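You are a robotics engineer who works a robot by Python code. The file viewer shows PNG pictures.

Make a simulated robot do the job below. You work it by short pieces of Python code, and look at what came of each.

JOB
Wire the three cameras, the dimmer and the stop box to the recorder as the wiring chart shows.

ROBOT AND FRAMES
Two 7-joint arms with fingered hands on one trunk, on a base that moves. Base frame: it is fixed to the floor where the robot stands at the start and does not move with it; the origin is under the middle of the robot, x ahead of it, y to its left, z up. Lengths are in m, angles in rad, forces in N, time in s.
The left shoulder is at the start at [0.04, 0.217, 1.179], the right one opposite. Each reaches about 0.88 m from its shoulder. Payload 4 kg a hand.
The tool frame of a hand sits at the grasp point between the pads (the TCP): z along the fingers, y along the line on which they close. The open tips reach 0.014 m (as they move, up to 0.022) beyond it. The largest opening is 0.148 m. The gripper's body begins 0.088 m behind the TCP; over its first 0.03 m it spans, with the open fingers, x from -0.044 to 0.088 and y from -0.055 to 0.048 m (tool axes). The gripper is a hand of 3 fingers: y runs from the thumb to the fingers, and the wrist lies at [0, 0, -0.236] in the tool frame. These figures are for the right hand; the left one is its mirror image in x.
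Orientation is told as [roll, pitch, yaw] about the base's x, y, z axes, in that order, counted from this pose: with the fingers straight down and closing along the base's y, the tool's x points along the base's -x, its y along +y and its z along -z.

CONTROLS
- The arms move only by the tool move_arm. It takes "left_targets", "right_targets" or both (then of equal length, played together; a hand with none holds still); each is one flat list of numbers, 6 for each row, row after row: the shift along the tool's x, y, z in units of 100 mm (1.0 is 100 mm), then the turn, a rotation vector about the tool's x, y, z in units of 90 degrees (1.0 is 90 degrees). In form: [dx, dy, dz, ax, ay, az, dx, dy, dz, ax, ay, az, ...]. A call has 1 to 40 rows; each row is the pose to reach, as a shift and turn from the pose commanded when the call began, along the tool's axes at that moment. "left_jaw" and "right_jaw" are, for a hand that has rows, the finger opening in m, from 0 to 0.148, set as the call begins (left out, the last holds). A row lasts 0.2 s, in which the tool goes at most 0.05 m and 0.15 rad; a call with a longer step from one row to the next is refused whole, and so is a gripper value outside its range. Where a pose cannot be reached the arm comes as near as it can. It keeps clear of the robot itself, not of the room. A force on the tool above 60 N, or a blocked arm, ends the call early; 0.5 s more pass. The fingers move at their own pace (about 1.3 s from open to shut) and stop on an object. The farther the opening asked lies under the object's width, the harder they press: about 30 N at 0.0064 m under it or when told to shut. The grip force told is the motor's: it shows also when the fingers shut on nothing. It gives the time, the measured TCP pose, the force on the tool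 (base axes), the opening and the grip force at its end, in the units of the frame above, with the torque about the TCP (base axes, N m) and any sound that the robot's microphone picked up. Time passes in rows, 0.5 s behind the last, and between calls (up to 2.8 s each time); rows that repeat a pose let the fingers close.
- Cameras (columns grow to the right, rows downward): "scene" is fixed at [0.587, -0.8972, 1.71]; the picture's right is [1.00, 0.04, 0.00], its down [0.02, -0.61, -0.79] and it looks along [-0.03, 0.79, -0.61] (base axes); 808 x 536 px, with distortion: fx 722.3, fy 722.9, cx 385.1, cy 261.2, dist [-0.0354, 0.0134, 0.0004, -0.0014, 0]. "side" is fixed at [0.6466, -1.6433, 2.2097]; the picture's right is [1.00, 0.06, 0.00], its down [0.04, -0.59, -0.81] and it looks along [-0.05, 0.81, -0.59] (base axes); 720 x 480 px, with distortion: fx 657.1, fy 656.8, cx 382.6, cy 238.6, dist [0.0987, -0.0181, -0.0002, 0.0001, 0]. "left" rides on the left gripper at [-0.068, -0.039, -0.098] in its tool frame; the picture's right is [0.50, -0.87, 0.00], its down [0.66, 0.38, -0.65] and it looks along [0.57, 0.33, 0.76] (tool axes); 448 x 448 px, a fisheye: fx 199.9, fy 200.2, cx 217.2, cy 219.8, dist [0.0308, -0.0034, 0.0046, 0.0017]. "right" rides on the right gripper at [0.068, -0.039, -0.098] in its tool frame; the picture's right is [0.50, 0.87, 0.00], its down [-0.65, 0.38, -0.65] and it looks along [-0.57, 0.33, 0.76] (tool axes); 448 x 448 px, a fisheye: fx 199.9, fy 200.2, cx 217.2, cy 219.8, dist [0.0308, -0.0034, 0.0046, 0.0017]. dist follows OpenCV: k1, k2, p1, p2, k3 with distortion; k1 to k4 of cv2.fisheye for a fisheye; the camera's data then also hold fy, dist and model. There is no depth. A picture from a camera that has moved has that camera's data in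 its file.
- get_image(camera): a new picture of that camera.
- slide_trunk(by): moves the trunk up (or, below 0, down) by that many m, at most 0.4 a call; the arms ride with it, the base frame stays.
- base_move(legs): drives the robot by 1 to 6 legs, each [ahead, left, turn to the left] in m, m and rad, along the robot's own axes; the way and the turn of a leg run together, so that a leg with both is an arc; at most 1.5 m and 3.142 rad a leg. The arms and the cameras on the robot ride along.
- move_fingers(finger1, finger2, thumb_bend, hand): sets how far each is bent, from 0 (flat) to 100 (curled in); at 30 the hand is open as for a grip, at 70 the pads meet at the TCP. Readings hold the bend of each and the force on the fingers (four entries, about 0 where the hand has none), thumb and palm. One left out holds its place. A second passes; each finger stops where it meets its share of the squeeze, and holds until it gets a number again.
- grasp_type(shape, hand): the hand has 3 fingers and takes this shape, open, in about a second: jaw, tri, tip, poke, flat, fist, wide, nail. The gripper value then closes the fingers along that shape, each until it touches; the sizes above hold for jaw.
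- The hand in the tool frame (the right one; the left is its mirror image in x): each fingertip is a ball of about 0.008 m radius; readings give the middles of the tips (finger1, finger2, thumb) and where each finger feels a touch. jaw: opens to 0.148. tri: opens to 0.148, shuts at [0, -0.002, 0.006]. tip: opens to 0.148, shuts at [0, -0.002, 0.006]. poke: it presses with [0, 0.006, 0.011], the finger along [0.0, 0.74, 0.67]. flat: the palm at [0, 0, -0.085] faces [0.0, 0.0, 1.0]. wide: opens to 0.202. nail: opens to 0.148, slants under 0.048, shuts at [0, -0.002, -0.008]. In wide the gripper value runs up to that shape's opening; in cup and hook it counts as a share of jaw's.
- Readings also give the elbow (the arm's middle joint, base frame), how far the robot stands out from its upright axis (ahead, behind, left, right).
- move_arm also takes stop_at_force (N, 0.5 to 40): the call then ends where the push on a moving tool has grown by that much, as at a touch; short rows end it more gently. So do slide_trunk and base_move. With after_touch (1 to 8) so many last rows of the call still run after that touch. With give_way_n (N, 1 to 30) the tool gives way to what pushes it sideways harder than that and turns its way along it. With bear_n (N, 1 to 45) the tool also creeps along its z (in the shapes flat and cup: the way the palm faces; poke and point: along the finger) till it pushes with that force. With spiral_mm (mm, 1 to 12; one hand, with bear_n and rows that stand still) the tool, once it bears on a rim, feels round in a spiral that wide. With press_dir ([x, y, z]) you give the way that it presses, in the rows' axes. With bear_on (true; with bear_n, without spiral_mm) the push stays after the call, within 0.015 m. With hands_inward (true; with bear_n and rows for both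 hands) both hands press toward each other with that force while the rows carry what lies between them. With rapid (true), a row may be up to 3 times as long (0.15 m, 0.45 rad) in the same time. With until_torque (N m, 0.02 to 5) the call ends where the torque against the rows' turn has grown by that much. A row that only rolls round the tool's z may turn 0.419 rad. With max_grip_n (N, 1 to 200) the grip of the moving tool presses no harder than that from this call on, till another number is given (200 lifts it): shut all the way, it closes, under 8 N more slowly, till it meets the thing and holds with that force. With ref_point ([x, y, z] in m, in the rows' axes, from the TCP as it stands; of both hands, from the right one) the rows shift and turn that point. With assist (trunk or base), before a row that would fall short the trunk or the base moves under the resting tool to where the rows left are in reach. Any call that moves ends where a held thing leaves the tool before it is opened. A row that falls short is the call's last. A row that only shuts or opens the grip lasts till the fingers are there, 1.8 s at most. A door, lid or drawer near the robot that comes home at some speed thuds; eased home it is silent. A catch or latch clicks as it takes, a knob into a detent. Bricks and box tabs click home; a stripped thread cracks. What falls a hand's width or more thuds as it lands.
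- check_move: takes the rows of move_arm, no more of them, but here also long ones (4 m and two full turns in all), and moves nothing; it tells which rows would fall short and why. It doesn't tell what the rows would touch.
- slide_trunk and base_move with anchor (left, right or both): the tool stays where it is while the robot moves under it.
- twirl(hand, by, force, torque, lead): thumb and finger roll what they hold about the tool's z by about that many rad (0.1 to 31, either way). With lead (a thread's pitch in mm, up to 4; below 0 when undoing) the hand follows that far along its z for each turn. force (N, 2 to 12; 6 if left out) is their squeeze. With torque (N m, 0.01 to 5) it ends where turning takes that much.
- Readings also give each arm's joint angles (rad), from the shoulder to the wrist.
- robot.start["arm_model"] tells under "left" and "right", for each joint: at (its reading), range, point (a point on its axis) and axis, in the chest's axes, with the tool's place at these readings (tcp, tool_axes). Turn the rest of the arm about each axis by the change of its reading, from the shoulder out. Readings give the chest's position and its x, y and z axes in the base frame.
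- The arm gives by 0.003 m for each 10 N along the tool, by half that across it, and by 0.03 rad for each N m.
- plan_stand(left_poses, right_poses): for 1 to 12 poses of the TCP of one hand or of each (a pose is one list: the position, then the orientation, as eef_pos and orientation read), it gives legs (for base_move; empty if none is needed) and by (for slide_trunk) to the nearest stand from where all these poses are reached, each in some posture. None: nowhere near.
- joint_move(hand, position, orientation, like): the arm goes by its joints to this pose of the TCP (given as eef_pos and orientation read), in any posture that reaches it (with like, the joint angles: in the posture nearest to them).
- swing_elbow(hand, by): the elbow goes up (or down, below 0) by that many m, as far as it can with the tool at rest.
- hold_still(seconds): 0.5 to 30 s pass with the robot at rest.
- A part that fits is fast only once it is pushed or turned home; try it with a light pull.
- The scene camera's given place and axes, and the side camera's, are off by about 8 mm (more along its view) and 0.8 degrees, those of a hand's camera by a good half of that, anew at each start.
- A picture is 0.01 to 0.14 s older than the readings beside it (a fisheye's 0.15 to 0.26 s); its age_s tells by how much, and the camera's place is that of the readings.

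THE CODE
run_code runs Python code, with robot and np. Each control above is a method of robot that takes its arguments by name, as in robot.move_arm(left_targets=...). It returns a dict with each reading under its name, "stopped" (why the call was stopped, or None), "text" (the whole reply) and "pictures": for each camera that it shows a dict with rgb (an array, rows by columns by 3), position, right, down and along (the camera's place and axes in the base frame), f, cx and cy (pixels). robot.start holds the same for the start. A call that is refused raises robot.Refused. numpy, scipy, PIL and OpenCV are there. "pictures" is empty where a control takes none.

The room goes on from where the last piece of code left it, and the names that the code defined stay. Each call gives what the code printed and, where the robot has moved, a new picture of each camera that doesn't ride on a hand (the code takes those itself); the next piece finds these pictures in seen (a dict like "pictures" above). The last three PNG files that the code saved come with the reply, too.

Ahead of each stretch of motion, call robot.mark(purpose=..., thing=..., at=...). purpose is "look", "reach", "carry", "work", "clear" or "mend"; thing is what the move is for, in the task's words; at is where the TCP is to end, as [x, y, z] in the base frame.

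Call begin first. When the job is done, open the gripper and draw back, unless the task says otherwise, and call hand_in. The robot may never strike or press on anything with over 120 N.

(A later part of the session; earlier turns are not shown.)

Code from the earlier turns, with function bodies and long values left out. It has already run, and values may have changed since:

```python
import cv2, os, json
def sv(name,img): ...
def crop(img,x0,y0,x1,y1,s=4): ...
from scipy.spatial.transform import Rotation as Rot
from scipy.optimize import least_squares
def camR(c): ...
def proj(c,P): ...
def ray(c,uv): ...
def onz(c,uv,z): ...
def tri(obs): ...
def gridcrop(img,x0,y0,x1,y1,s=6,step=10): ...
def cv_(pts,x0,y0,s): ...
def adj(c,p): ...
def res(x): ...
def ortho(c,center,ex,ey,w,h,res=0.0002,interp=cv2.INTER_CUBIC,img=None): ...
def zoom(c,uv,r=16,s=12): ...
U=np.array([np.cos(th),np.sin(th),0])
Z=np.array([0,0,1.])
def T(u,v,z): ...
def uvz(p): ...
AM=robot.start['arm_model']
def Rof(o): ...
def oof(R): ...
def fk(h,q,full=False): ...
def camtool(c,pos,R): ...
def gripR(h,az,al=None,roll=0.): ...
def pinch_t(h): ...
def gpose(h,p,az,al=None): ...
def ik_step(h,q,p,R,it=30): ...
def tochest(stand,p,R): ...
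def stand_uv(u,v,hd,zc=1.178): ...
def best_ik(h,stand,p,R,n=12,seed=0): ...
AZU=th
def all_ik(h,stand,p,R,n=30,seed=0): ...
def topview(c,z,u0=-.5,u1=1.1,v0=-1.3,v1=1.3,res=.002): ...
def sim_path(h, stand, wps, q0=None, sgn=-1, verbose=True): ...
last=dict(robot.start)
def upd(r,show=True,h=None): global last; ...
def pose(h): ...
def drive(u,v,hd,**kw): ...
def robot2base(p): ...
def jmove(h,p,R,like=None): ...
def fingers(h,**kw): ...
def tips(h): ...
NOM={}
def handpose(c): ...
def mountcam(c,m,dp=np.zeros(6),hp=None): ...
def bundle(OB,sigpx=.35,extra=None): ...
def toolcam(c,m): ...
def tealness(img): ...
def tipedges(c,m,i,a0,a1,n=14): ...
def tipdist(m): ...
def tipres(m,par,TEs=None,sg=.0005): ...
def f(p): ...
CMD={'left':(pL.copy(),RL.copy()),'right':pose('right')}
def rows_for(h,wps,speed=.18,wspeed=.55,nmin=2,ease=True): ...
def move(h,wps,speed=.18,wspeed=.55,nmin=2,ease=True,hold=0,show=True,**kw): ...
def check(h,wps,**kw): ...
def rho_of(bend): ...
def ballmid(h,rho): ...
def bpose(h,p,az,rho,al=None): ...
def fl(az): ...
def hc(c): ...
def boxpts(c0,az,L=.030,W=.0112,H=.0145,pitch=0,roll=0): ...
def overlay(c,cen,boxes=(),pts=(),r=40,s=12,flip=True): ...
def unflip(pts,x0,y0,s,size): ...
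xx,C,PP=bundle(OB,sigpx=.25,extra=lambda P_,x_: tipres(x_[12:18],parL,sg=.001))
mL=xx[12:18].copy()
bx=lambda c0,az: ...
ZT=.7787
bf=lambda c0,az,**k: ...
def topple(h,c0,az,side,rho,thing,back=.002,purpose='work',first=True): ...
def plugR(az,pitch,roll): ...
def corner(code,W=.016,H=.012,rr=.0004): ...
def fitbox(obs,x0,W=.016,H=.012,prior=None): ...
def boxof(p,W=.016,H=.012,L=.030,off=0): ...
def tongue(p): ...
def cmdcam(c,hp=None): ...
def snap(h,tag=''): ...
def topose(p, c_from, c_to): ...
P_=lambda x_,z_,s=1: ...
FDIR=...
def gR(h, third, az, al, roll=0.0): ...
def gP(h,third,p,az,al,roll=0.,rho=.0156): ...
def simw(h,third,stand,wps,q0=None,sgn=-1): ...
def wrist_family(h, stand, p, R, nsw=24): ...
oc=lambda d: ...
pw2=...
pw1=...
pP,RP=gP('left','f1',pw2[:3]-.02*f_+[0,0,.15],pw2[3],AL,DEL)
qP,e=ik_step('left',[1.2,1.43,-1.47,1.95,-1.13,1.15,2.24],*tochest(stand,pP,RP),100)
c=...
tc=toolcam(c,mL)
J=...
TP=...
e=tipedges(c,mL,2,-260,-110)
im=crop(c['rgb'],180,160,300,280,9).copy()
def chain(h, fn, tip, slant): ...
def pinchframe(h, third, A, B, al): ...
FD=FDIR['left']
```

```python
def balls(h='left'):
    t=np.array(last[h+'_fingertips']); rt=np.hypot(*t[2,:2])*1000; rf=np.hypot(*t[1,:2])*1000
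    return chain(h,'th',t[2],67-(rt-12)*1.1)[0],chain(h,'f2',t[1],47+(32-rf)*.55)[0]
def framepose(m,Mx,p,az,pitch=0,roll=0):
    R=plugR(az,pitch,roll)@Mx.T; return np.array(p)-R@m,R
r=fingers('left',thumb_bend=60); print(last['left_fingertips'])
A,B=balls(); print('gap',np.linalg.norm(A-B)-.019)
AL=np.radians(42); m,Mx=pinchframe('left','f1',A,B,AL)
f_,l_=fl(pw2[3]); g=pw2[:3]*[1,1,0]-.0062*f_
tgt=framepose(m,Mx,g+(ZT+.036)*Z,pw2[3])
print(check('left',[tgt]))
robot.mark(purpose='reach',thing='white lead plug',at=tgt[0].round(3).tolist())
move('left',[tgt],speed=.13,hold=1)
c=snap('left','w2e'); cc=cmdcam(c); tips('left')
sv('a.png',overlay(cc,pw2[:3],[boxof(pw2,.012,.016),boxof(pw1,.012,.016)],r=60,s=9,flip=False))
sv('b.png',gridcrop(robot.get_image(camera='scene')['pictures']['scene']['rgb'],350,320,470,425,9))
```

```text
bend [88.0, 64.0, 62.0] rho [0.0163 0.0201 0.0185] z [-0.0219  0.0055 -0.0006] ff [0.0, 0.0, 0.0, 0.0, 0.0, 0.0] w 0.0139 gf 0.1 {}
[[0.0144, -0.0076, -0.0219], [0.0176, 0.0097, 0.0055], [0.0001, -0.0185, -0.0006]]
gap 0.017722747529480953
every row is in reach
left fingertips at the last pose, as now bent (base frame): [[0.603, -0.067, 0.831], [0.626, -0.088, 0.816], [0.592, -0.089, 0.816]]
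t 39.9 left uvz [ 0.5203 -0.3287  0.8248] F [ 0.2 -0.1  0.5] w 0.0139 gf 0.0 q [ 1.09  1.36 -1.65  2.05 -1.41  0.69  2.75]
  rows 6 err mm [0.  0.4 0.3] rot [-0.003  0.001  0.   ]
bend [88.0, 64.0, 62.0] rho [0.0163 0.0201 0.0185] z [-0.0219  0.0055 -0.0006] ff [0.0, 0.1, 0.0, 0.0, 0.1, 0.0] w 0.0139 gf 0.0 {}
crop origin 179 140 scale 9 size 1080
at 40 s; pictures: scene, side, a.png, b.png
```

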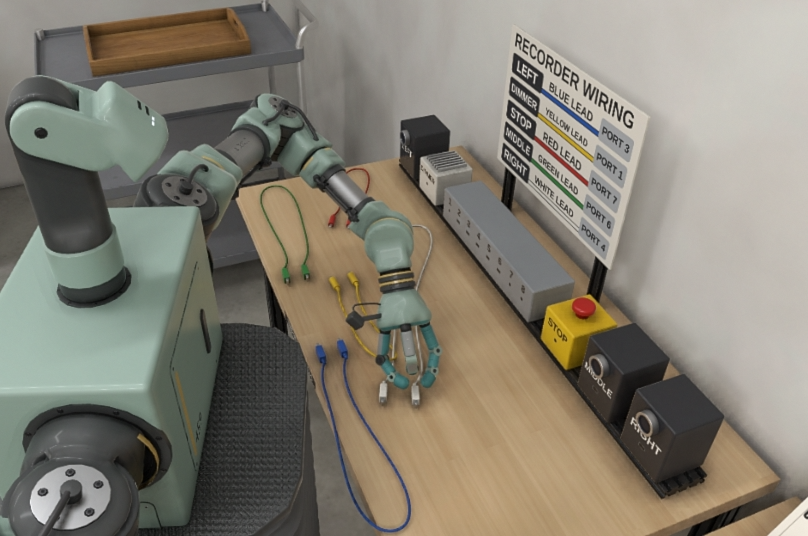

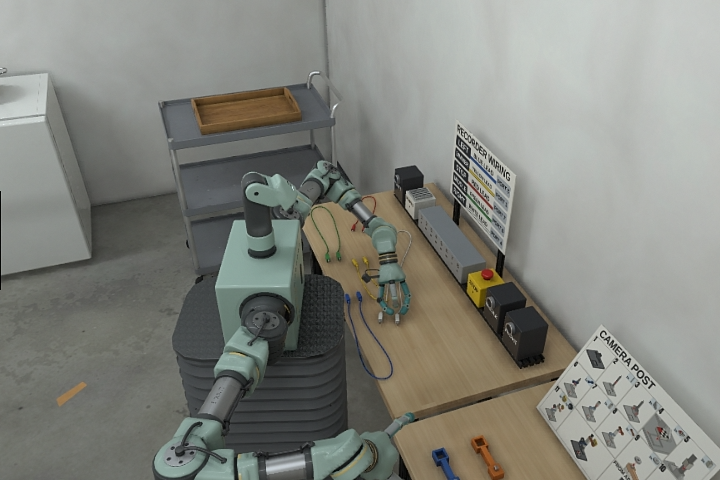

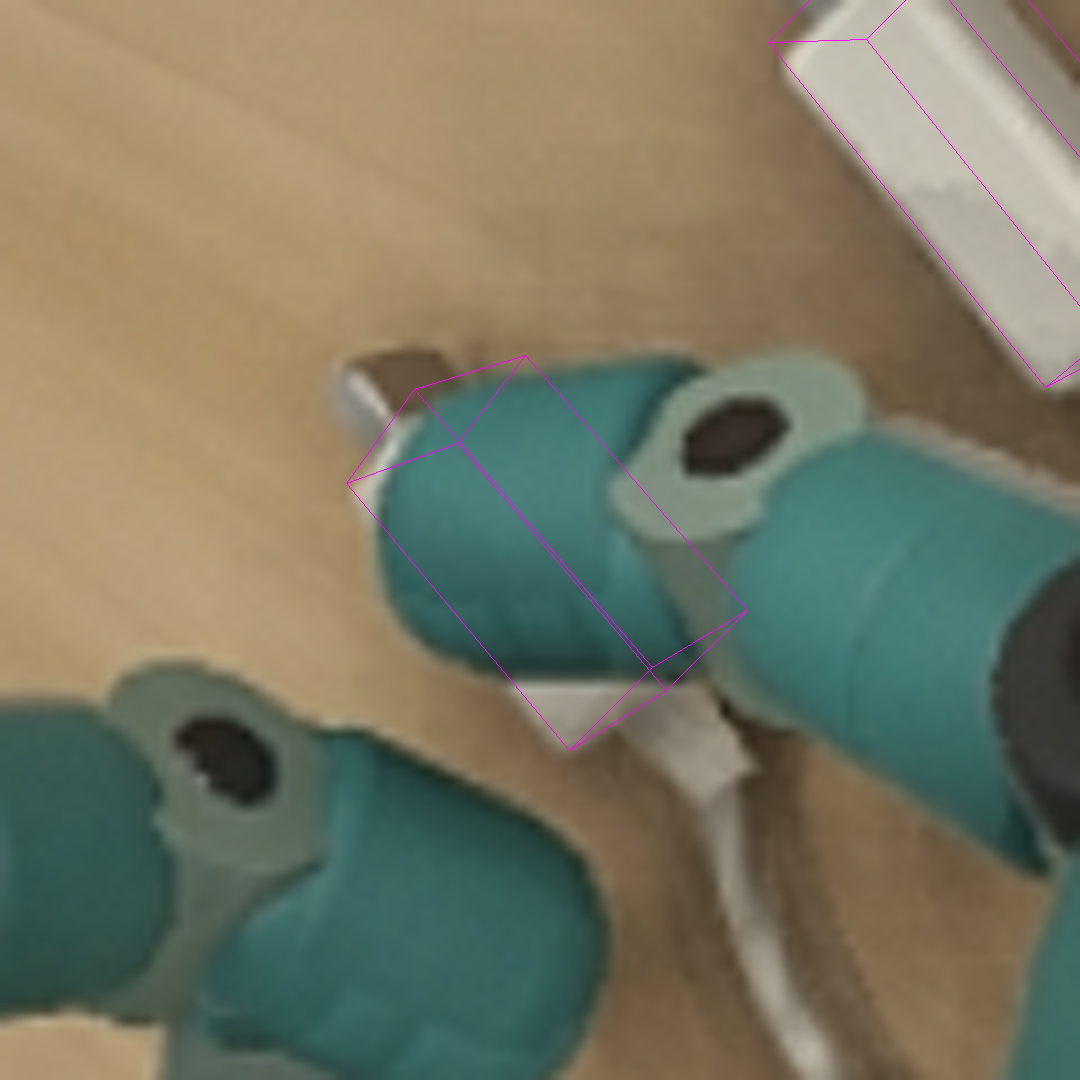

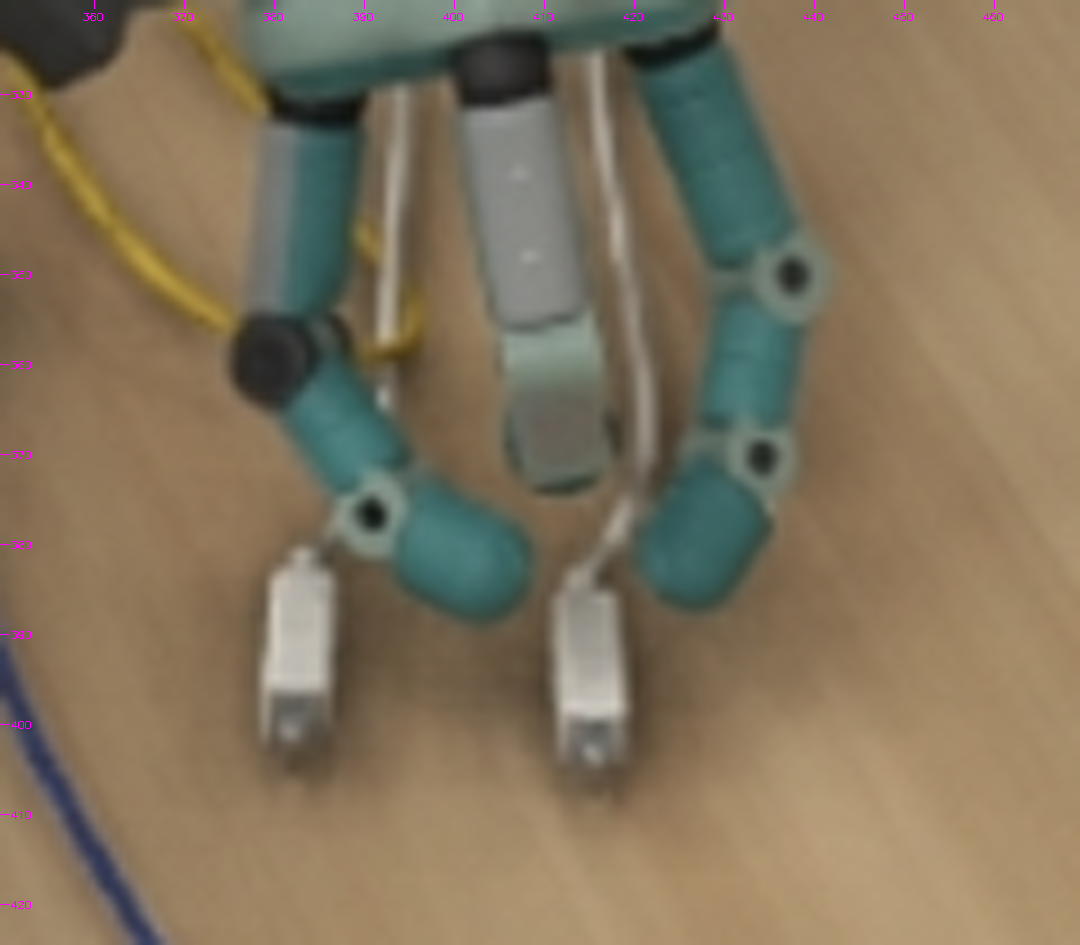

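```python
g=pw2[:3]*[1,1,0]-.007*f_+.0004*l_
tgt=framepose(m,Mx,g+(ZT+.0098)*Z,pw2[3])
robot.mark(purpose='reach',thing='white lead plug',at=tgt[0].round(3).tolist())
move('left',[tgt],speed=.025,stop_at_force=3); tips('left')
r=fingers('left',thumb_bend=70,finger2=70); print(r['text'][:900])
c=snap('left','w2f'); cc=cmdcam(c)
sv('a.png',overlay(cc,pw2[:3],[boxof(pw2,.012,.016),tongue(np.r_[pw2[:5],np.pi/2])],r=60,s=9,flip=False))
sv('b.png',gridcrop(robot.get_image(camera='scene')['pictures']['scene']['rgb'],350,320,470,425,9))
```

```text
t 41.6 left uvz [ 0.5216 -0.3288  0.7998] F [0.5 0.3 0.6] w 0.0138 gf 0.1 q [ 0.97  1.32 -1.59  1.99 -1.4   0.66  2.69]
  rows 6 err mm [ 0.7 -0.3  1.5] rot [-0.003  0.001  0.   ]
bend [88.0, 64.0, 62.0] rho [0.0163 0.0201 0.0185] z [-0.0219  0.0055 -0.0006] ff [0.1, 0.0, 0.1, 0.0, 0.0, 0.0] w 0.0138 gf 0.1 {}
bend [88.0, 60.0, 77.0] rho [0.0169 0.0235 0.0042] z [-0.0237  0.0119 -0.0033] ff [0.0, 15.3, 0.0, 0.0, 12.1, 0.1] w 0.0126 gf 13.8 {'left_touch': [None, [0.016, 0.0139, 0.0118], [0.0046, 0.0068, 0.0017]]}
clock: 43.0
left_eef_pos: [0.6106, -0.0943, 0.8001]
left_orientation: [0.561, -0.532, -2.155]
left_contact_force: [1.1, -0.4, 4.5]
left_mean force: [0.12, -0.44, 1.85]
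left_torque: [0.0, -0.09, -0.02]
left_grip_width: 0.0126
left_gripper_force: 13.8
left_shape: fingers
left_bend: [88.0, 60.0, 77.0]
left_finger forces: [0.0, 15.3, 0.0, 0.0, 12.1, 0.1]
left_fingertips: [[0.0142, -0.0092, -0.0237], [0.0171, 0.0161, 0.0119], [0.0, 0.0042, -0.0033]]
left_touch: [-, [0.016, 0.0139, 0.0118], [0.0046, 0.0068, 0.0017]]
left_joint angles: [0.972, 1.321, -1.587, 1.993, -1.393, 0.658, 2.691]
left_elbow: [0.3578, 0.1924, 1.1113]
right_eef_pos: [0.6217, -0.7728, 1.0302]
right_orientation: [0.427, -0.618, 0.374]
right_contact_force: [-0.2, 0.9, -0.6]
right_mean force: [-0.09, 0.27, 0.3]
right_torque: [-0.01, 0.01, -0.02]
right_grip_width: 0.1478
right_gripper_force: 0.0
right_shape: jaw
right_bend: [30
crop origin 157 149 scale 9 size 1080
at 44 s; pictures: scene, side, a.png, b.png
```

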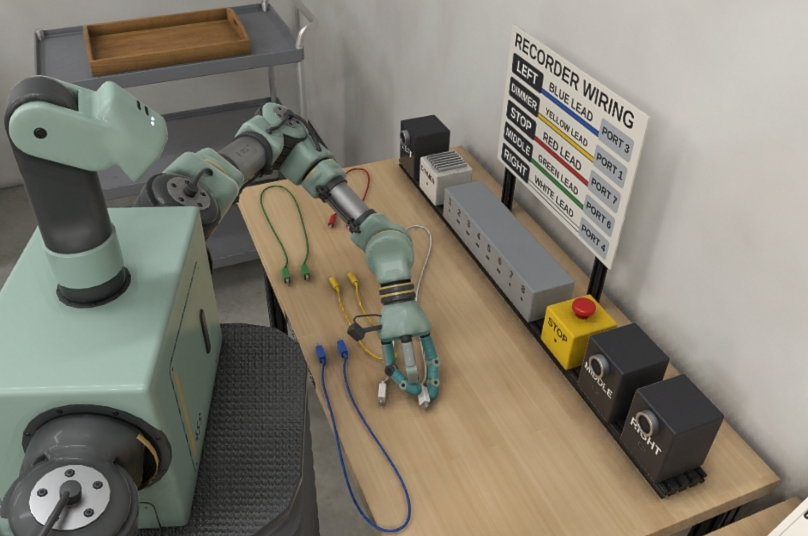

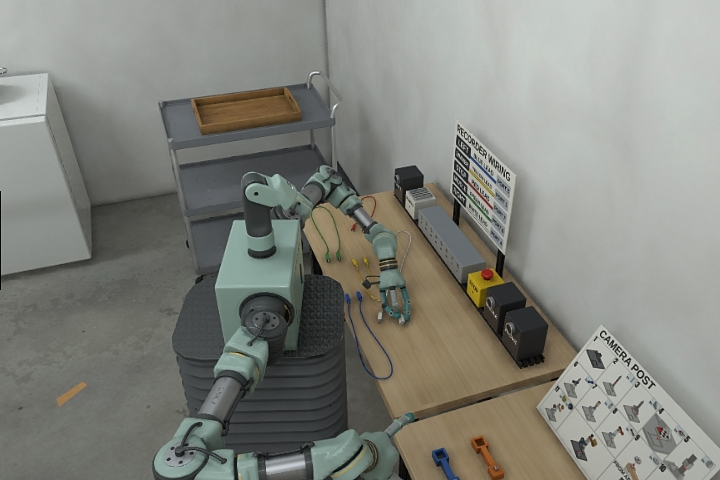

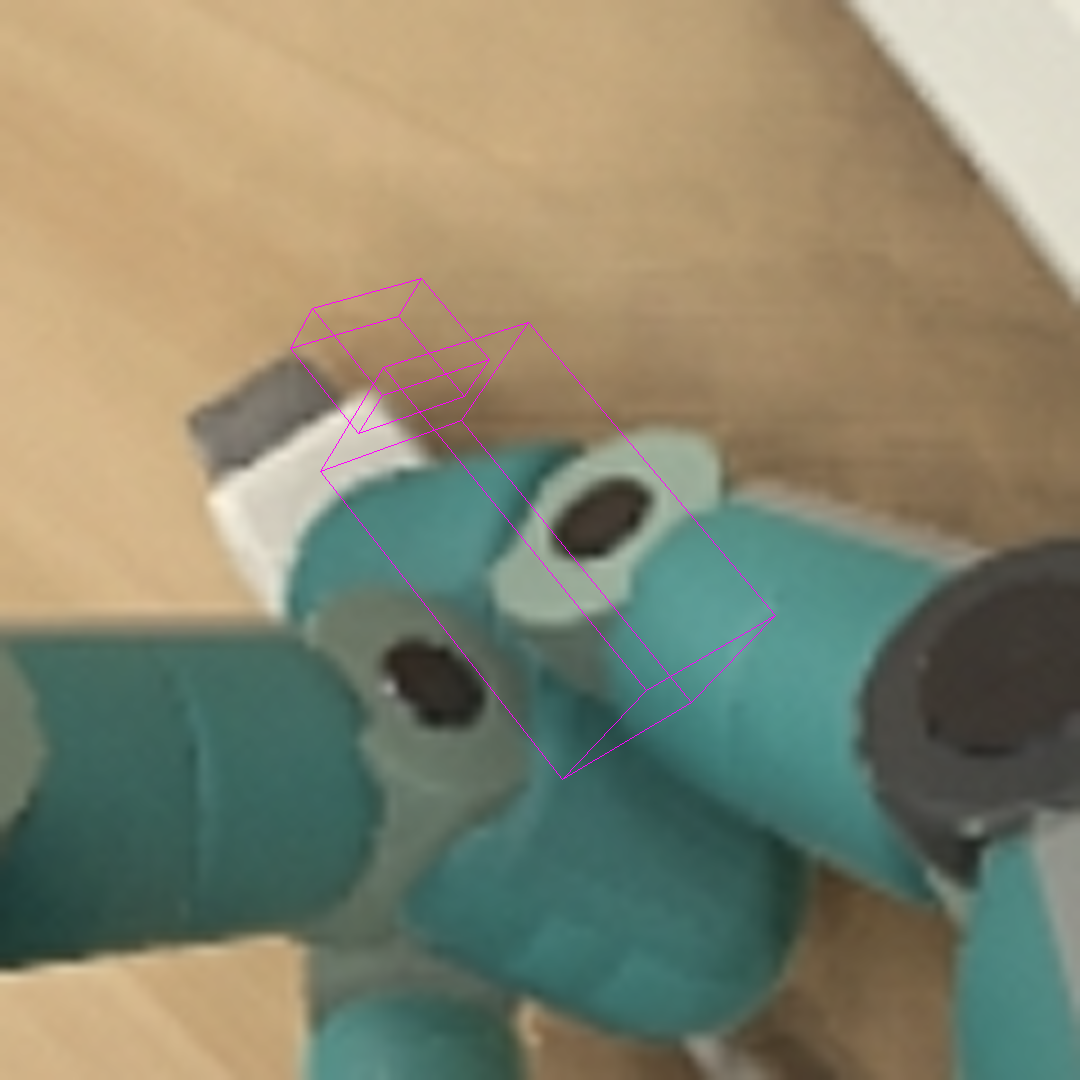

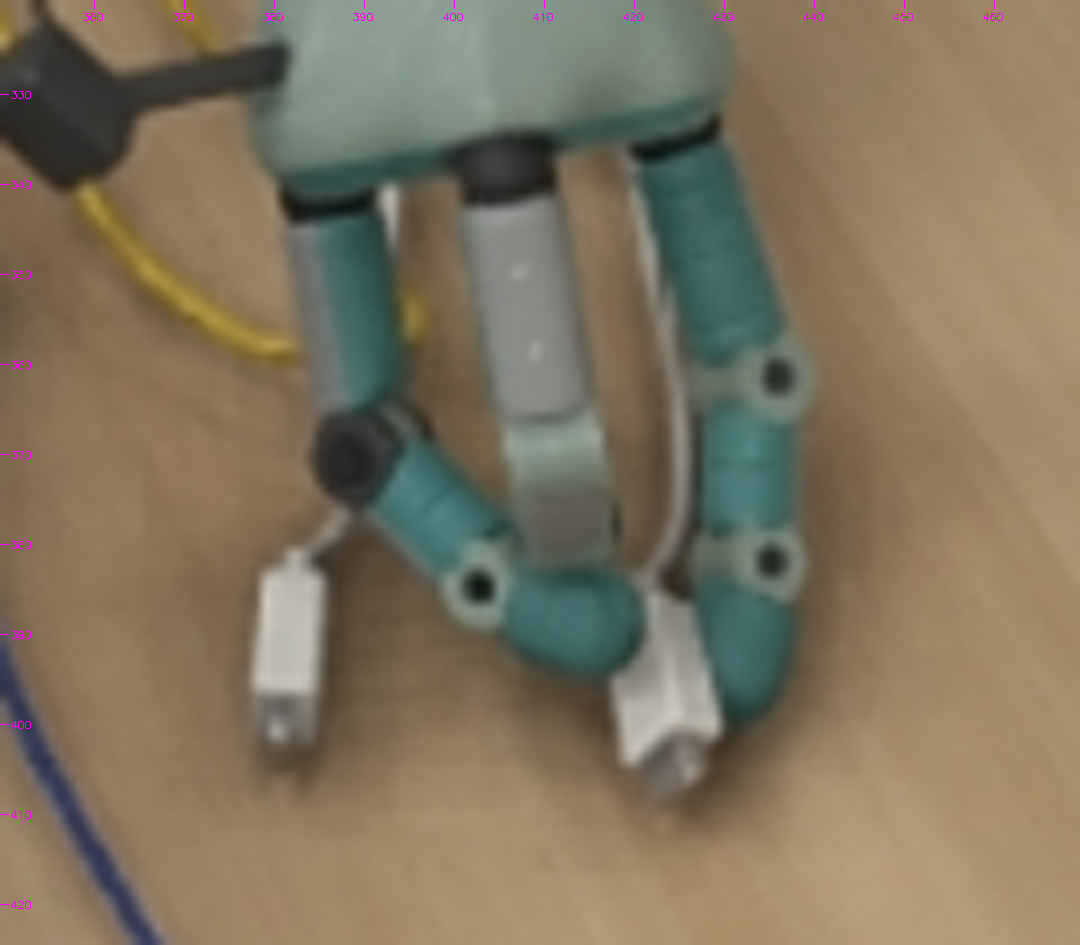

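```python
w2f_=c
p,R=CMD['left']
robot.mark(purpose='carry',thing='white lead plug',at=(p+[0,0,.05]).round(3).tolist())
move('left',[(p+[0,0,.05],R)],speed=.07,hold=1); tips('left'); print(last['left_fingertips'])
c=snap('left','w2g'); Sn=dict(C['S'],rgb=robot.get_image(camera='scene')['pictures']['scene']['rgb'])
sv('a.png',np.hstack([gridcrop(k['rgb'],165,175,225,235,12,5) for k in (w2f_,c)]))
sv('b.png',gridcrop(Sn['rgb'],390,345,460,400,16,5))
sv('l.png',crop(c['rgb'],0,0,448,448,3))
```

```text
t 45.0 left uvz [ 0.5209 -0.3278  0.8486] F [ 0.2 -0.4  0.2] w 0.0106 gf 7.1 q [ 1.06  1.39 -1.54  2.08 -1.44  0.77  2.78]
  rows 5 err mm [-0.   0.6  0.3] rot [-0.002  0.     0.002]
bend [88.0, 66.0, 65.0] rho [0.0166 0.014  0.0109] z [-0.0227  0.0097 -0.0019] ff [0.0, 6.5, 0.0, 0.1, 6.6, 0.0] w 0.0106 gf 7.1 {'left_touch': [None, [0.0092, 0.0043, 0.009], [0.0037, -0.0069, 0.0046]]}
[[0.0139, -0.009, -0.0227], [0.0111, 0.0085, 0.0097], [-0.0002, -0.0109, -0.0019]]
at 45 s; pictures: scene, side, a.png, b.png, l.png
```

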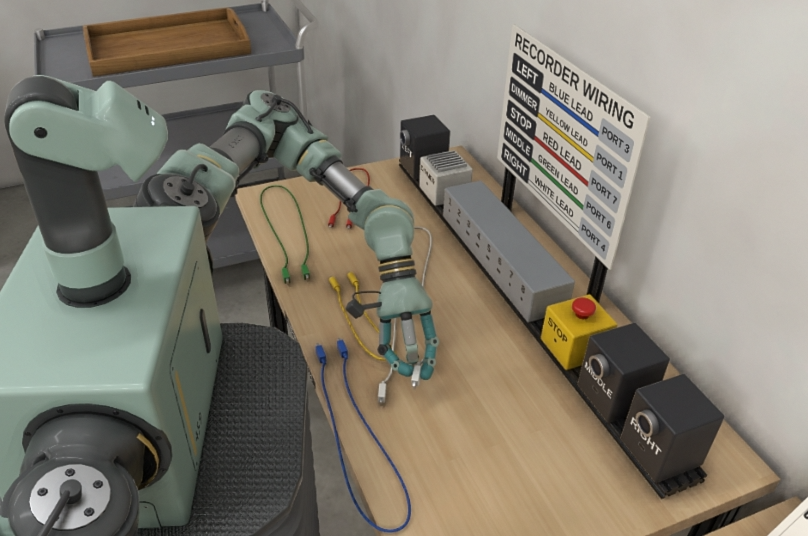

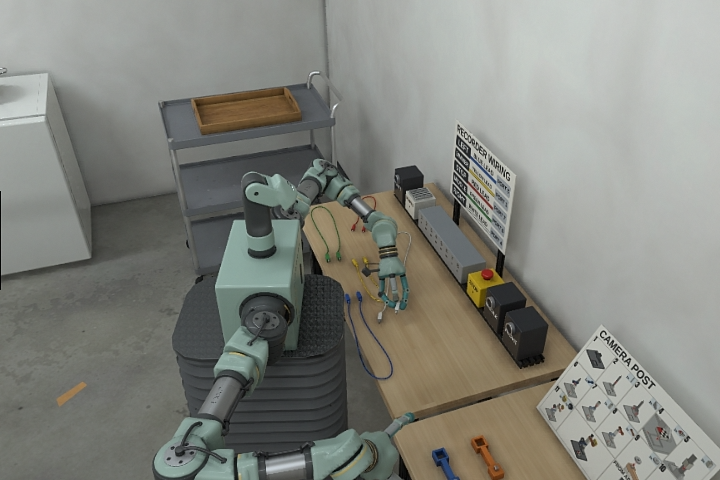

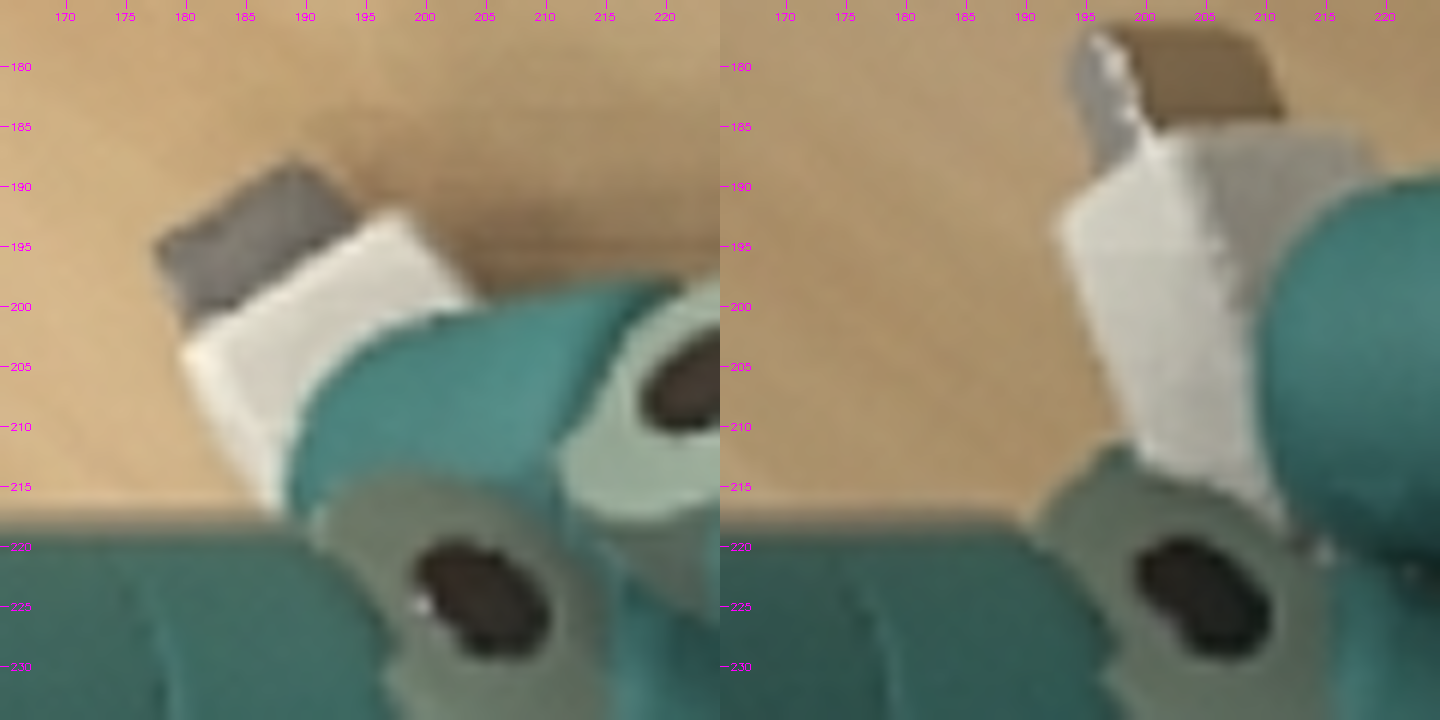

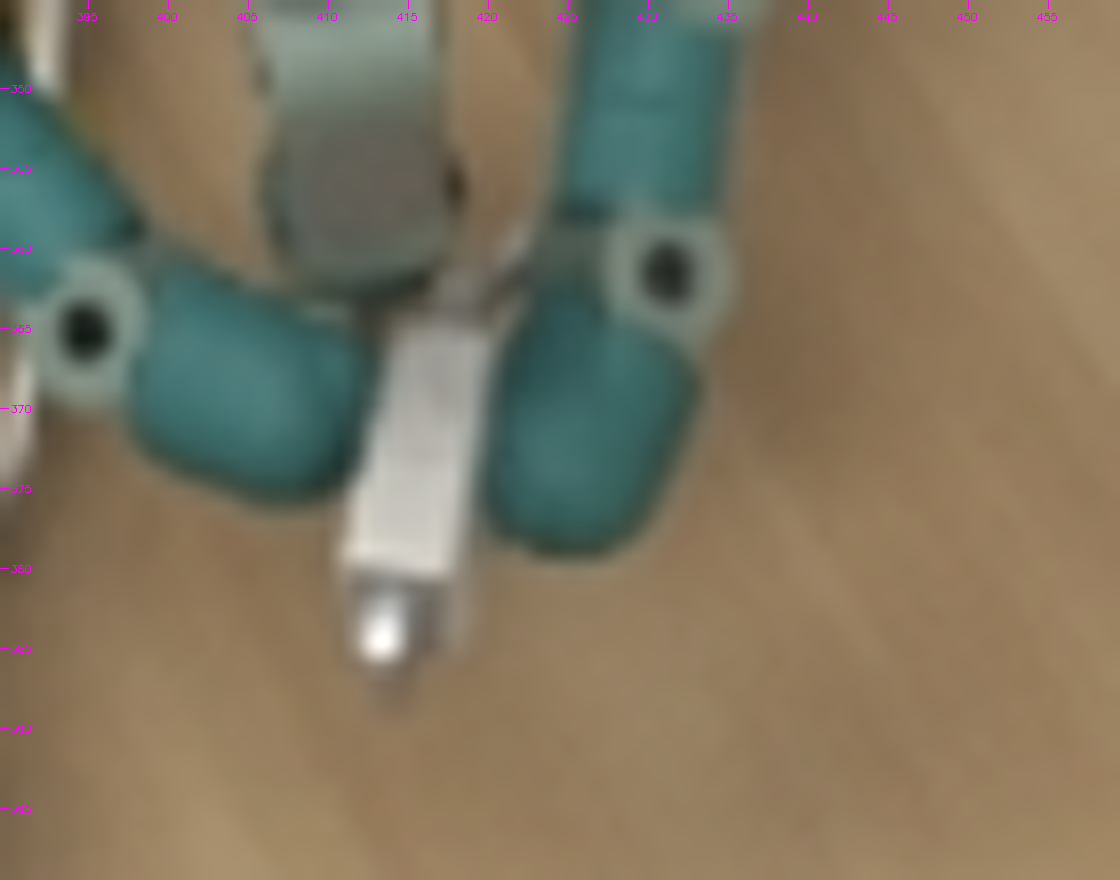

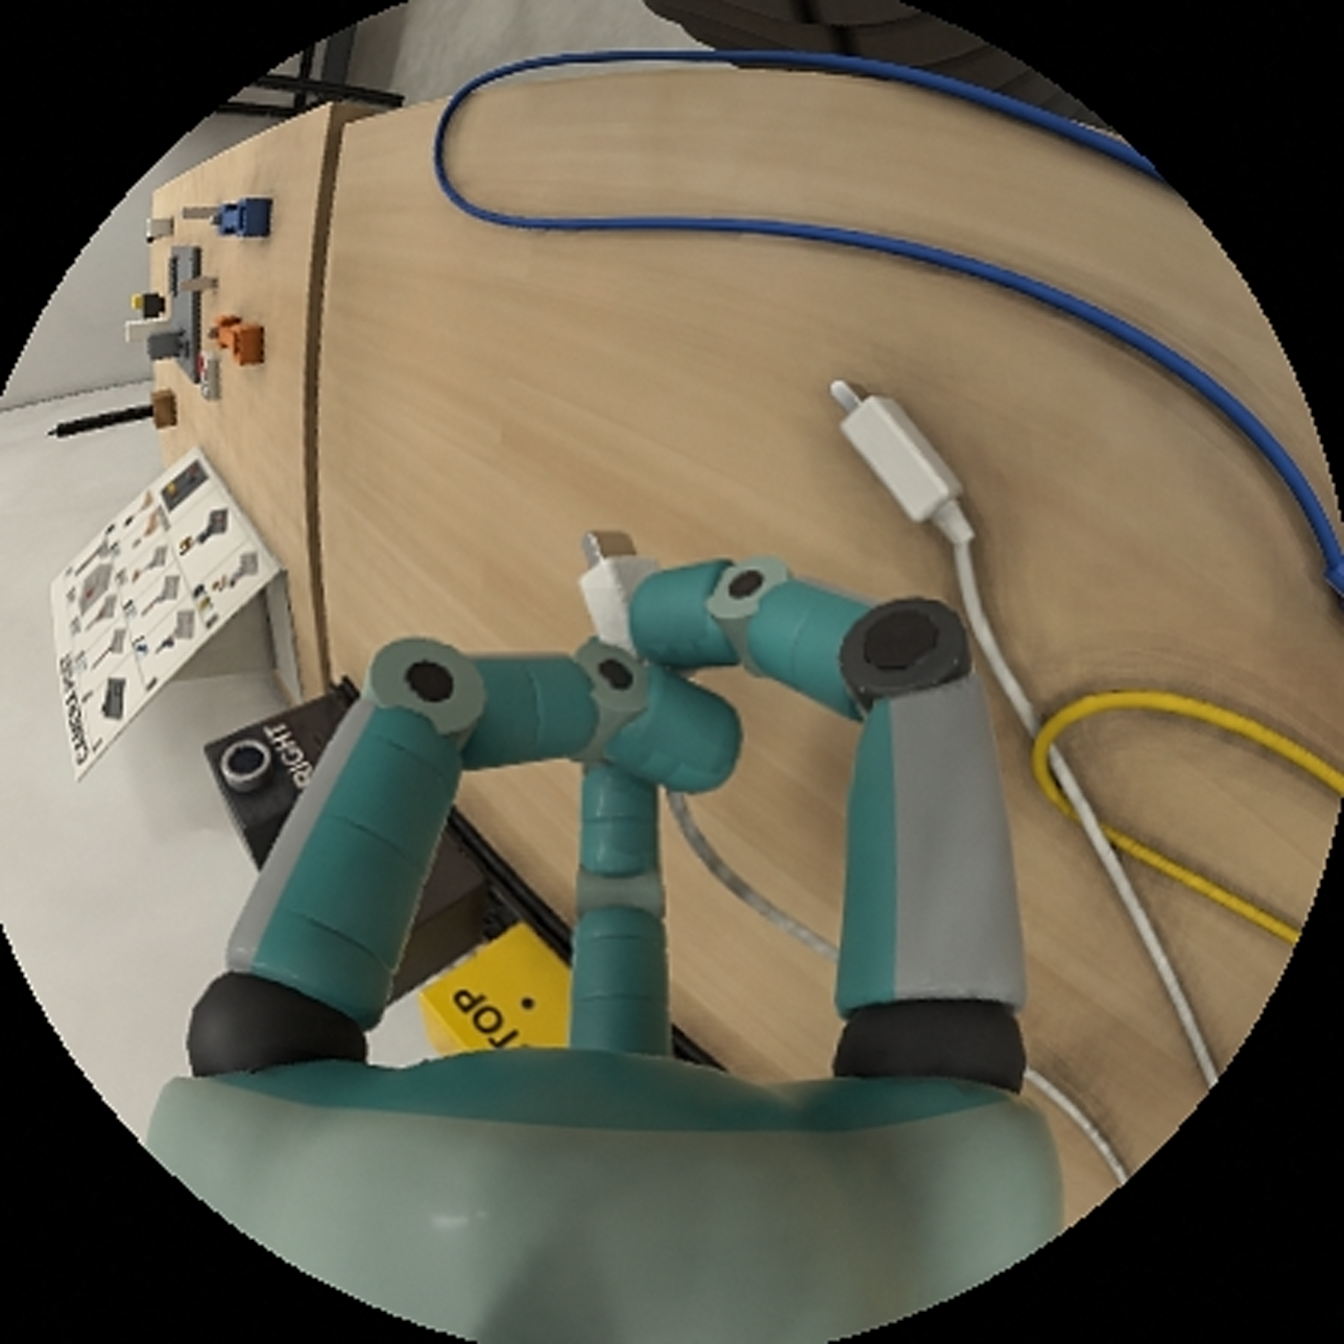

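```python
TL=.009; TW=.012; TH=.0045
def mpt(k,TL=None):
    # model points of a flat USB plug: x forward, y wide (L=+), z thin (t=+); 'T..' are tongue tip corners
    TL=TL or globals()['TL']
    if k[0]=='T': return np.array([.015+TL,(TW/2-.0003)*(1 if k[1]=='L' else -1),(TH/2-.0003)*(1 if k[2]=='t' else -1)])
    return corner(k)
def fitplug(obs,x0,prior=None,shift=None):
    # obs: (camera, points, sigma); cameras after the first may be shifted by up to ~1.5 mm
    n=len(obs)-1
    def f(p):
        R=plugR(*p[3:6]); r=[]
        for i,(cam,o,sg) in enumerate(obs):
            d=p[3+3*i:6+3*i] if i else 0
            r.append(((proj(cam,[p[:3]+d+R@mpt(k) for k in o])-np.array(list(o.values())))/sg).ravel())
        r.append(p[6:]/(shift or .0015))
        if prior is not None: r.append((p[:6]-x0)/prior)
        return np.concatenate(r)
    so=least_squares(f,np.r_[x0,np.zeros(3*n)],x_scale=[.001]*3+[.05]*3+[.001]*3*n); p=so.x
    sd=np.sqrt(np.diag(np.linalg.inv(so.jac.T@so.jac)))
    print('centre',uvz(p[:3]),'az %.1f pitch %.1f roll %.1f'%tuple(np.degrees(p[3:6]-[AZU,0,0])),'rms %.2f'%np.sqrt(np.mean(so.fun**2)),'sd',(sd[:3]*1000).round(1),np.degrees(sd[3:6]).round(1),'shift',(p[6:]*1000).round(1))
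    return p[:6]
# on edge = flat model rolled to the right by 90 deg: its L side is up, its t side faces right
cc=cmdcam(c)
oh=cv_(dict(fLb=(335,222),fLt=(445,133),fRt=(645,130),TLb=(345,62),TLt=(383,25),TRt=(530,28)),165,175,12)
os_=cv_(dict(rLt=(392,325),rLb=(492,330),fLt=(340,565),fLb=(445,575),fRb=(465,650)),390,345,16)
ph=fitplug([(cc,oh,.4),(Sn,os_,.3)],np.r_[pw2[:3]+[0,0,.05],pw2[3],0,np.pi/2])
sv('a.png',np.hstack([overlay(cc,ph[:3],[boxof(ph),tongue(ph)],r=35,s=12,flip=False),overlay(Sn,ph[:3],[boxof(ph),tongue(ph)],r=21,s=20,flip=False)]))
```

```text
centre [ 0.5225 -0.3327  0.8372] az -122.2 pitch -11.9 roll 93.6 rms 0.81 sd [0.8 0.5 0.9] [0.7 0.9 1.1] shift [-1.6 -0.3 -0.7]
crop origin 178 173 scale 12 size 840 
crop origin 396 353 scale 20 size 840
at 45 s; pictures: a.png
```

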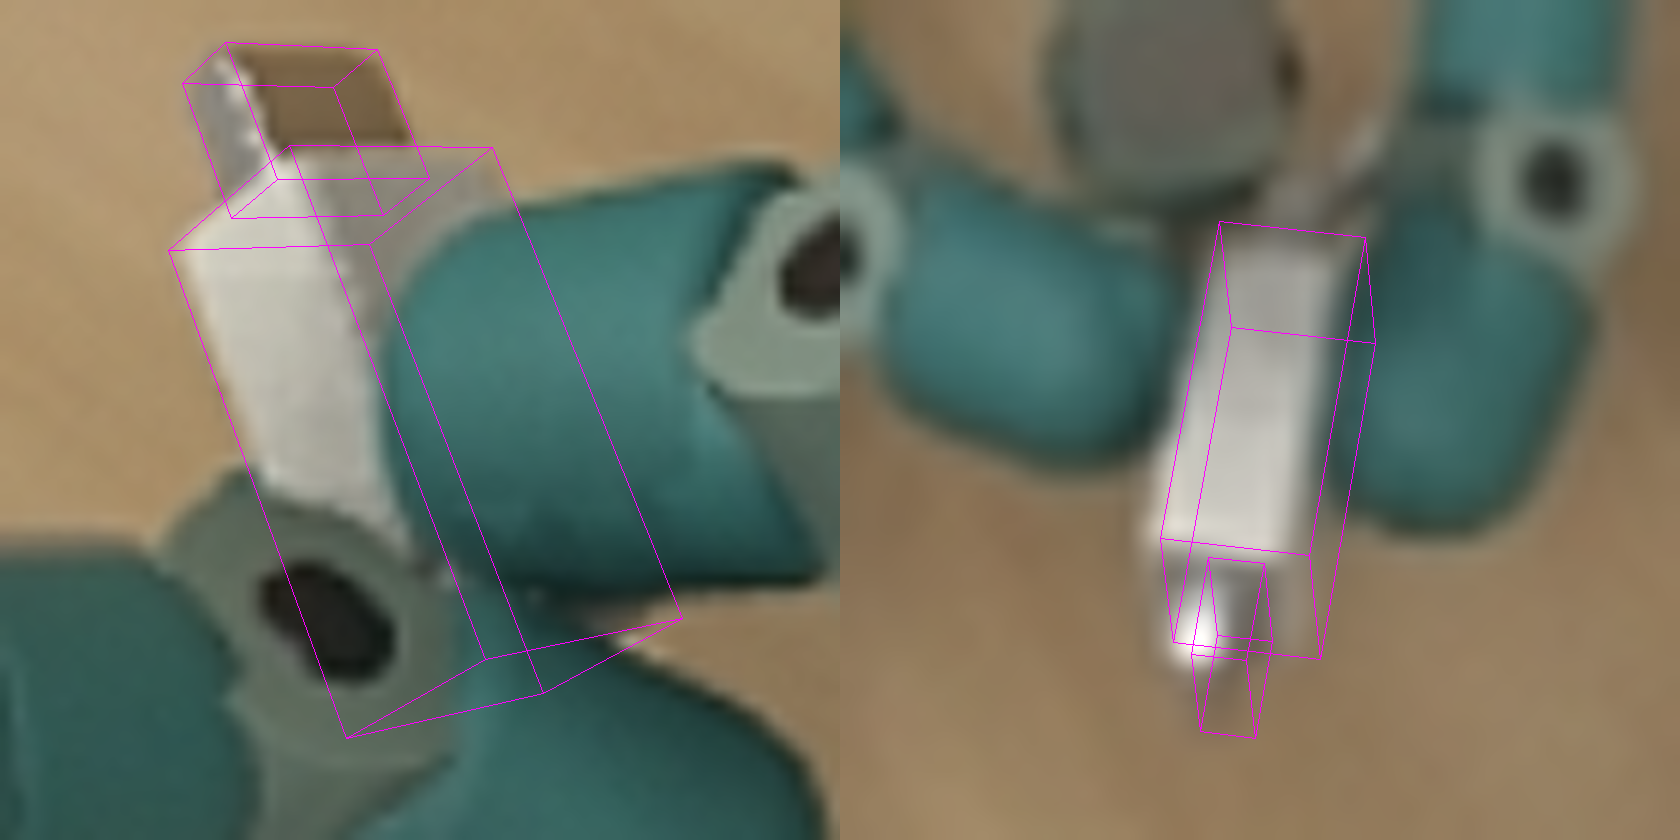

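```python
def inhand(h,p,hp=None):
    pt,Rt=hp or CMD[h]; return Rt.T@(p[:3]-pt),Rt.T@plugR(*p[3:6])
def toolfor(G,tip,az=None,pitch=0,roll=0,reach=None):
    # tool pose that puts the tongue's tip at 'tip'
    Rp=plugR(AZU if az is None else az,pitch,roll); R=Rp@G[1].T
    return np.array(tip)-Rp[:,0]*(reach or .015+TL)-R@G[0],R
def report(h,G,sl=(67,35,98)):
    t=np.array(last[h+'_fingertips']); o=G[0]+G[1][:,0]*.015
    for nme,fn,i,s in(('thumb','th',2,sl[0]),('f2','f2',1,sl[1]),('f1','f1',0,sl[2])): print('  ',nme,((chain(h,fn,t[i],s)-o)@G[1]*1000).round(0).tolist())
    print('   cam',((NOM[h][0]-o)@G[1]*1000).round(0),'palm',((-.1*Z-o)@G[1]*1000).round(0),'wrist',((-.236*Z-o)@G[1]*1000).round(0),'(fwd,left,up from the body front)')
G=inhand('left',ph); report('left',G)
p4=PP['p4'].copy(); print(uvz(p4))
def simrows(h,X,q=None,zc=None):
    b=last['robot x, y, heading']; stand=(b[0],b[1],b[2],zc or last['chest position'][2]); q=np.array(last[h+'_joint angles']) if q is None else q
    p0,R0_=CMD[h]; rg=np.array(AM[h]['range'])
    for i,row in enumerate(X):
        q,e=ik_step(h,q,*tochest(stand,p0+R0_@row[:3]/10,R0_@Rot.from_rotvec(row[3:]*np.pi/2).as_matrix()),25)
        if i%3==2 or i==len(X)-1:
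            t,Rt,pts,axs=fk(h,q,True); print(i,q.round(2),'e %.4f'%e,'elbow',uvz(robot2base(pts[3]+[0,0,stand[3]])).round(2),'wrist',uvz(robot2base(pts[5]+[0,0,stand[3]])).round(2),'ax6z %.2f'%axs[5][2])
    return q
wps=[toolfor(G,T(.58,-.29,.875),AZU+np.radians(-80),np.radians(-8),np.radians(62)),toolfor(G,T(.68,-.16,.875),AZU+np.radians(-30),0,np.radians(20)),toolfor(G,p4-.04*U+.012*Z)]
X=rows_for('left',wps,speed=.12,wspeed=.5); print(len(X)); simrows('left',X); print(check('left',wps,speed=.12,wspeed=.5))
print(check('left',wps+[toolfor(G,p4+.012*U)],speed=.12,wspeed=.5))
```

```text
thumb [[-20.0, 6.0, 14.0], [-28.0, 4.0, 34.0], [-49.0, 13.0, 58.0], [-84.0, 47.0, 60.0]]
   f2 [[-21.0, -1.0, -12.0], [-40.0, 6.0, -15.0], [-72.0, 17.0, -18.0], [-105.0, 48.0, -2.0]]
   f1 [[-44.0, 10.0, 12.0], [-32.0, 26.0, 8.0], [-28.0, 59.0, 7.0], [-61.0, 92.0, 18.0]]
   cam [-47. 100.  87.] palm [-95.  71.  29.] wrist [-197.  154.   65.] (fwd,left,up from the body front)
[ 0.7795 -0.0481  0.8316]
29
2 [ 1.14  1.39 -1.59  2.06 -1.45  0.79  2.98] e 0.0002 elbow [0.39 0.05 1.14] wrist [ 0.54 -0.16  1.04] ax6z -0.15
5 [ 2.01  1.33 -2.55  2.04 -1.13  0.6   2.98] e 0.0423 elbow [0.4  0.04 1.2 ] wrist [ 0.55 -0.15  1.06] ax6z -0.17
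8 [ 2.12  1.38 -2.55  1.99 -1.13  0.67  2.98] e 0.1283 elbow [0.39 0.05 1.2 ] wrist [ 0.57 -0.13  1.08] ax6z -0.19
11 [ 2.17  1.44 -2.55  1.91 -1.13  0.76  2.98] e 0.1945 elbow [0.37 0.06 1.19] wrist [ 0.58 -0.1   1.09] ax6z -0.21
14 [ 2.13  1.51 -2.55  1.76 -0.88  0.8   2.98] e 0.1908 elbow [0.35 0.07 1.18] wrist [ 0.58 -0.05  1.07] ax6z -0.33
17 [ 1.99  1.53 -2.55  1.6  -0.45  0.82  2.98] e 0.1428 elbow [0.35 0.07 1.17] wrist [0.58 0.01 1.02] ax6z -0.40
20 [ 1.85  1.51 -2.55  1.46 -0.03  0.87  2.98] e 0.0949 elbow [0.35 0.07 1.17] wrist [0.57 0.05 0.99] ax6z -0.34
23 [ 1.66  1.47 -2.55  1.34  0.35  0.97  2.98] e 0.0417 elbow [0.36 0.06 1.16] wrist [0.55 0.08 0.96] ax6z -0.19
26 [ 1.42  1.42 -2.47  1.24  0.64  1.1   2.98] e 0.0112 elbow [0.37 0.06 1.14] wrist [0.54 0.1  0.92] ax6z -0.07
28 [ 1.28  1.39 -2.4   1.18  0.75  1.15  2.98] e 0.0074 elbow [0.38 0.05 1.13] wrist [0.53 0.11 0.91] ax6z -0.03
left hand would fall short: row 14, 15, 16, 17, 18, 19, 20, 21, 22, 23, 24, 25, 26, 27, 28, 29 (row 14: joint 5, 7 at its end (1 is at the shoulder); short by 0.013 m and 0.122 rad; another posture of the arm reaches the last pose; with assist the robot looks for a place from which the rows are in reach)
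left fingertips at the last pose, as now bent (base frame): [[0.642, 0.24, 0.856], [0.67, 0.241, 0.833], [0.666, 0.246, 0.857]]
left hand would fall short: row 14, 15, 16, 17, 18, 19, 20, 21, 22, 23, 24, 25, 26, 27, 28, 29, 30, 31 (row 14: joint 5, 7 at its end (1 is at the shoulder); short by 0.013 m and 0.122 rad; another posture of the arm reaches the last pose; with assist the robot looks for a place from which the rows are in reach)
left fingertips at the last pose, as now bent (base frame): [[0.689, 0.26, 0.844], [0.717, 0.261, 0.822], [0.714, 0.267, 0.845]]
at 45 s; pictures: scene, side
```

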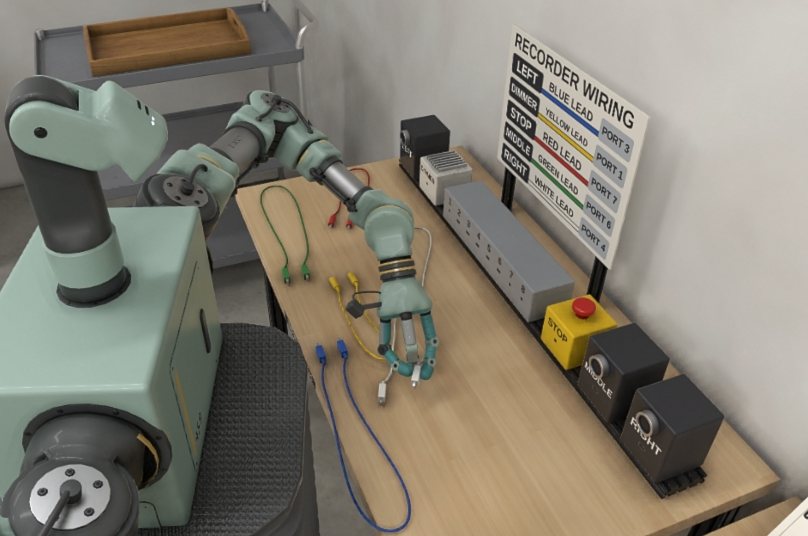

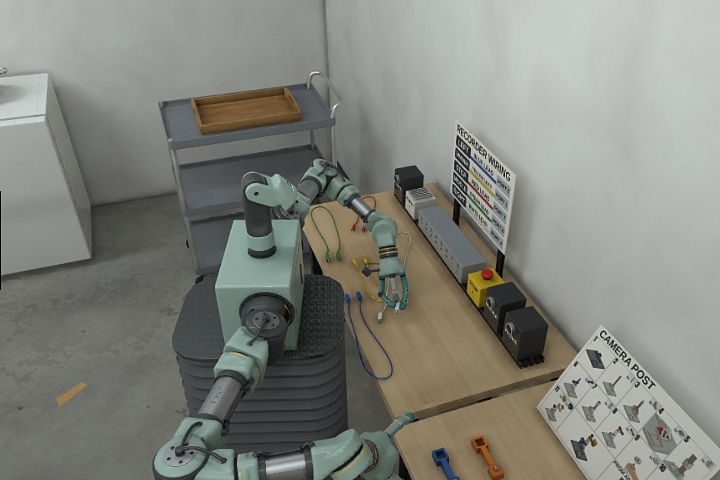

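```python
def stand_now(): b=last['robot x, y, heading']; return (b[0],b[1],b[2],last['chest position'][2])
def fkb(h,stand,q):
    t,Rt,pts,axs=fk(h,q,True); Rz=Rot.from_euler('z',stand[2]).as_matrix(); o=np.array([stand[0],stand[1],stand[3]])
    return Rz@t+o,Rz@Rt,pts@Rz.T+o,axs@Rz.T
def bestq(h,stand,p,R,qref,n=16):
    rng=np.random.default_rng(0); rg=np.array(AM[h]['range']); out=[]
    for i in range(n):
        q,e=ik_step(h,np.array(qref)+(rng.normal(0,.35,7) if i else 0),*tochest(stand,p,R),60)
        if e<1e-3 and q[5]*qref[5]>0:
            mg=np.min(np.minimum(q-rg[:,0],rg[:,1]-q)); out.append((np.linalg.norm(q-qref)-2*min(mg,.5),q))
    return min(out,key=lambda a:a[0])[1] if out else None
q0=np.array(last['left_joint angles'])
for s_ in[(.10,-.30,.078),(.10,-.22,.078)]:
    stand=stand_uv(*s_); pF,RF=toolfor(G,p4-.04*U+.012*Z)
    qF=bestq('left',stand,pF,RF,np.array([.8,1.3,-1.6,1.5,1.1,.9,2.3])); print(s_,qF.round(2))
    for s in np.linspace(0,1,9):
        t,R,pts,axs=fkb('left',stand,q0*(1-s)+qF*s); e=Rot.from_matrix(R@G[1]).as_euler('ZYX')
        print('  plug',uvz(t+R@G[0]).round(2),np.degrees([e[0]-AZU,-e[1],e[2]]).round(0),'wrist',uvz(pts[5]).round(2))
```

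```text
(0.1, -0.3, 0.078) [ 0.84  1.41 -1.71  1.68  1.22  0.65  2.57]
  plug [ 0.53 -0.18  0.84] [-122.  -12.   94.] wrist [ 0.54 -0.02  1.03]
  plug [ 0.51 -0.19  0.85] [-114.    1.   83.] wrist [ 0.55 -0.    1.01]
  plug [ 0.51 -0.2   0.87] [-103.   12.   71.] wrist [0.55 0.01 0.99]
  plug [ 0.53 -0.2   0.88] [-88.  20.  58.] wrist [0.55 0.02 0.98]
  plug [ 0.56 -0.2   0.89] [-70.  23.  42.] wrist [0.55 0.04 0.96]
  plug [ 0.6  -0.18  0.9 ] [-51.  22.  28.] wrist [0.55 0.06 0.95]
  plug [ 0.65 -0.15  0.89] [-32.  17.  15.] wrist [0.54 0.07 0.93]
  plug [ 0.68 -0.1   0.87] [-16.   9.   6.] wrist [0.54 0.09 0.92]
  plug [ 0.72 -0.05  0.84] [0. 0. 0.] wrist [0.53 0.11 0.91]
(0.1, -0.22, 0.078) [ 0.87  1.3  -1.68  1.82  1.67  0.61  2.11]
  plug [ 0.53 -0.1   0.84] [-122.  -12.   94.] wrist [0.54 0.06 1.03]
  plug [ 0.5  -0.13  0.86] [-116.    4.   85.] wrist [0.54 0.07 1.01]
  plug [ 0.5  -0.15  0.89] [-106.   17.   74.] wrist [0.55 0.07 1.  ]
  plug [ 0.52 -0.16  0.92] [-91.  28.  61.] wrist [0.55 0.08 0.98]
  plug [ 0.56 -0.16  0.94] [-71.  33.  44.] wrist [0.54 0.08 0.97]
  plug [ 0.61 -0.15  0.94] [-49.  31.  27.] wrist [0.54 0.09 0.95]
  plug [ 0.65 -0.13  0.92] [-30.  24.  13.] wrist [0.54 0.09 0.94]
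  plug [ 0.69 -0.09  0.89] [-14.  13.   5.] wrist [0.54 0.1  0.92]
  plug [ 0.72 -0.05  0.84] [-0. -0. -0.] wrist [0.53 0.11 0.91]
at 45 s; pictures: none, as the robot has not moved
```

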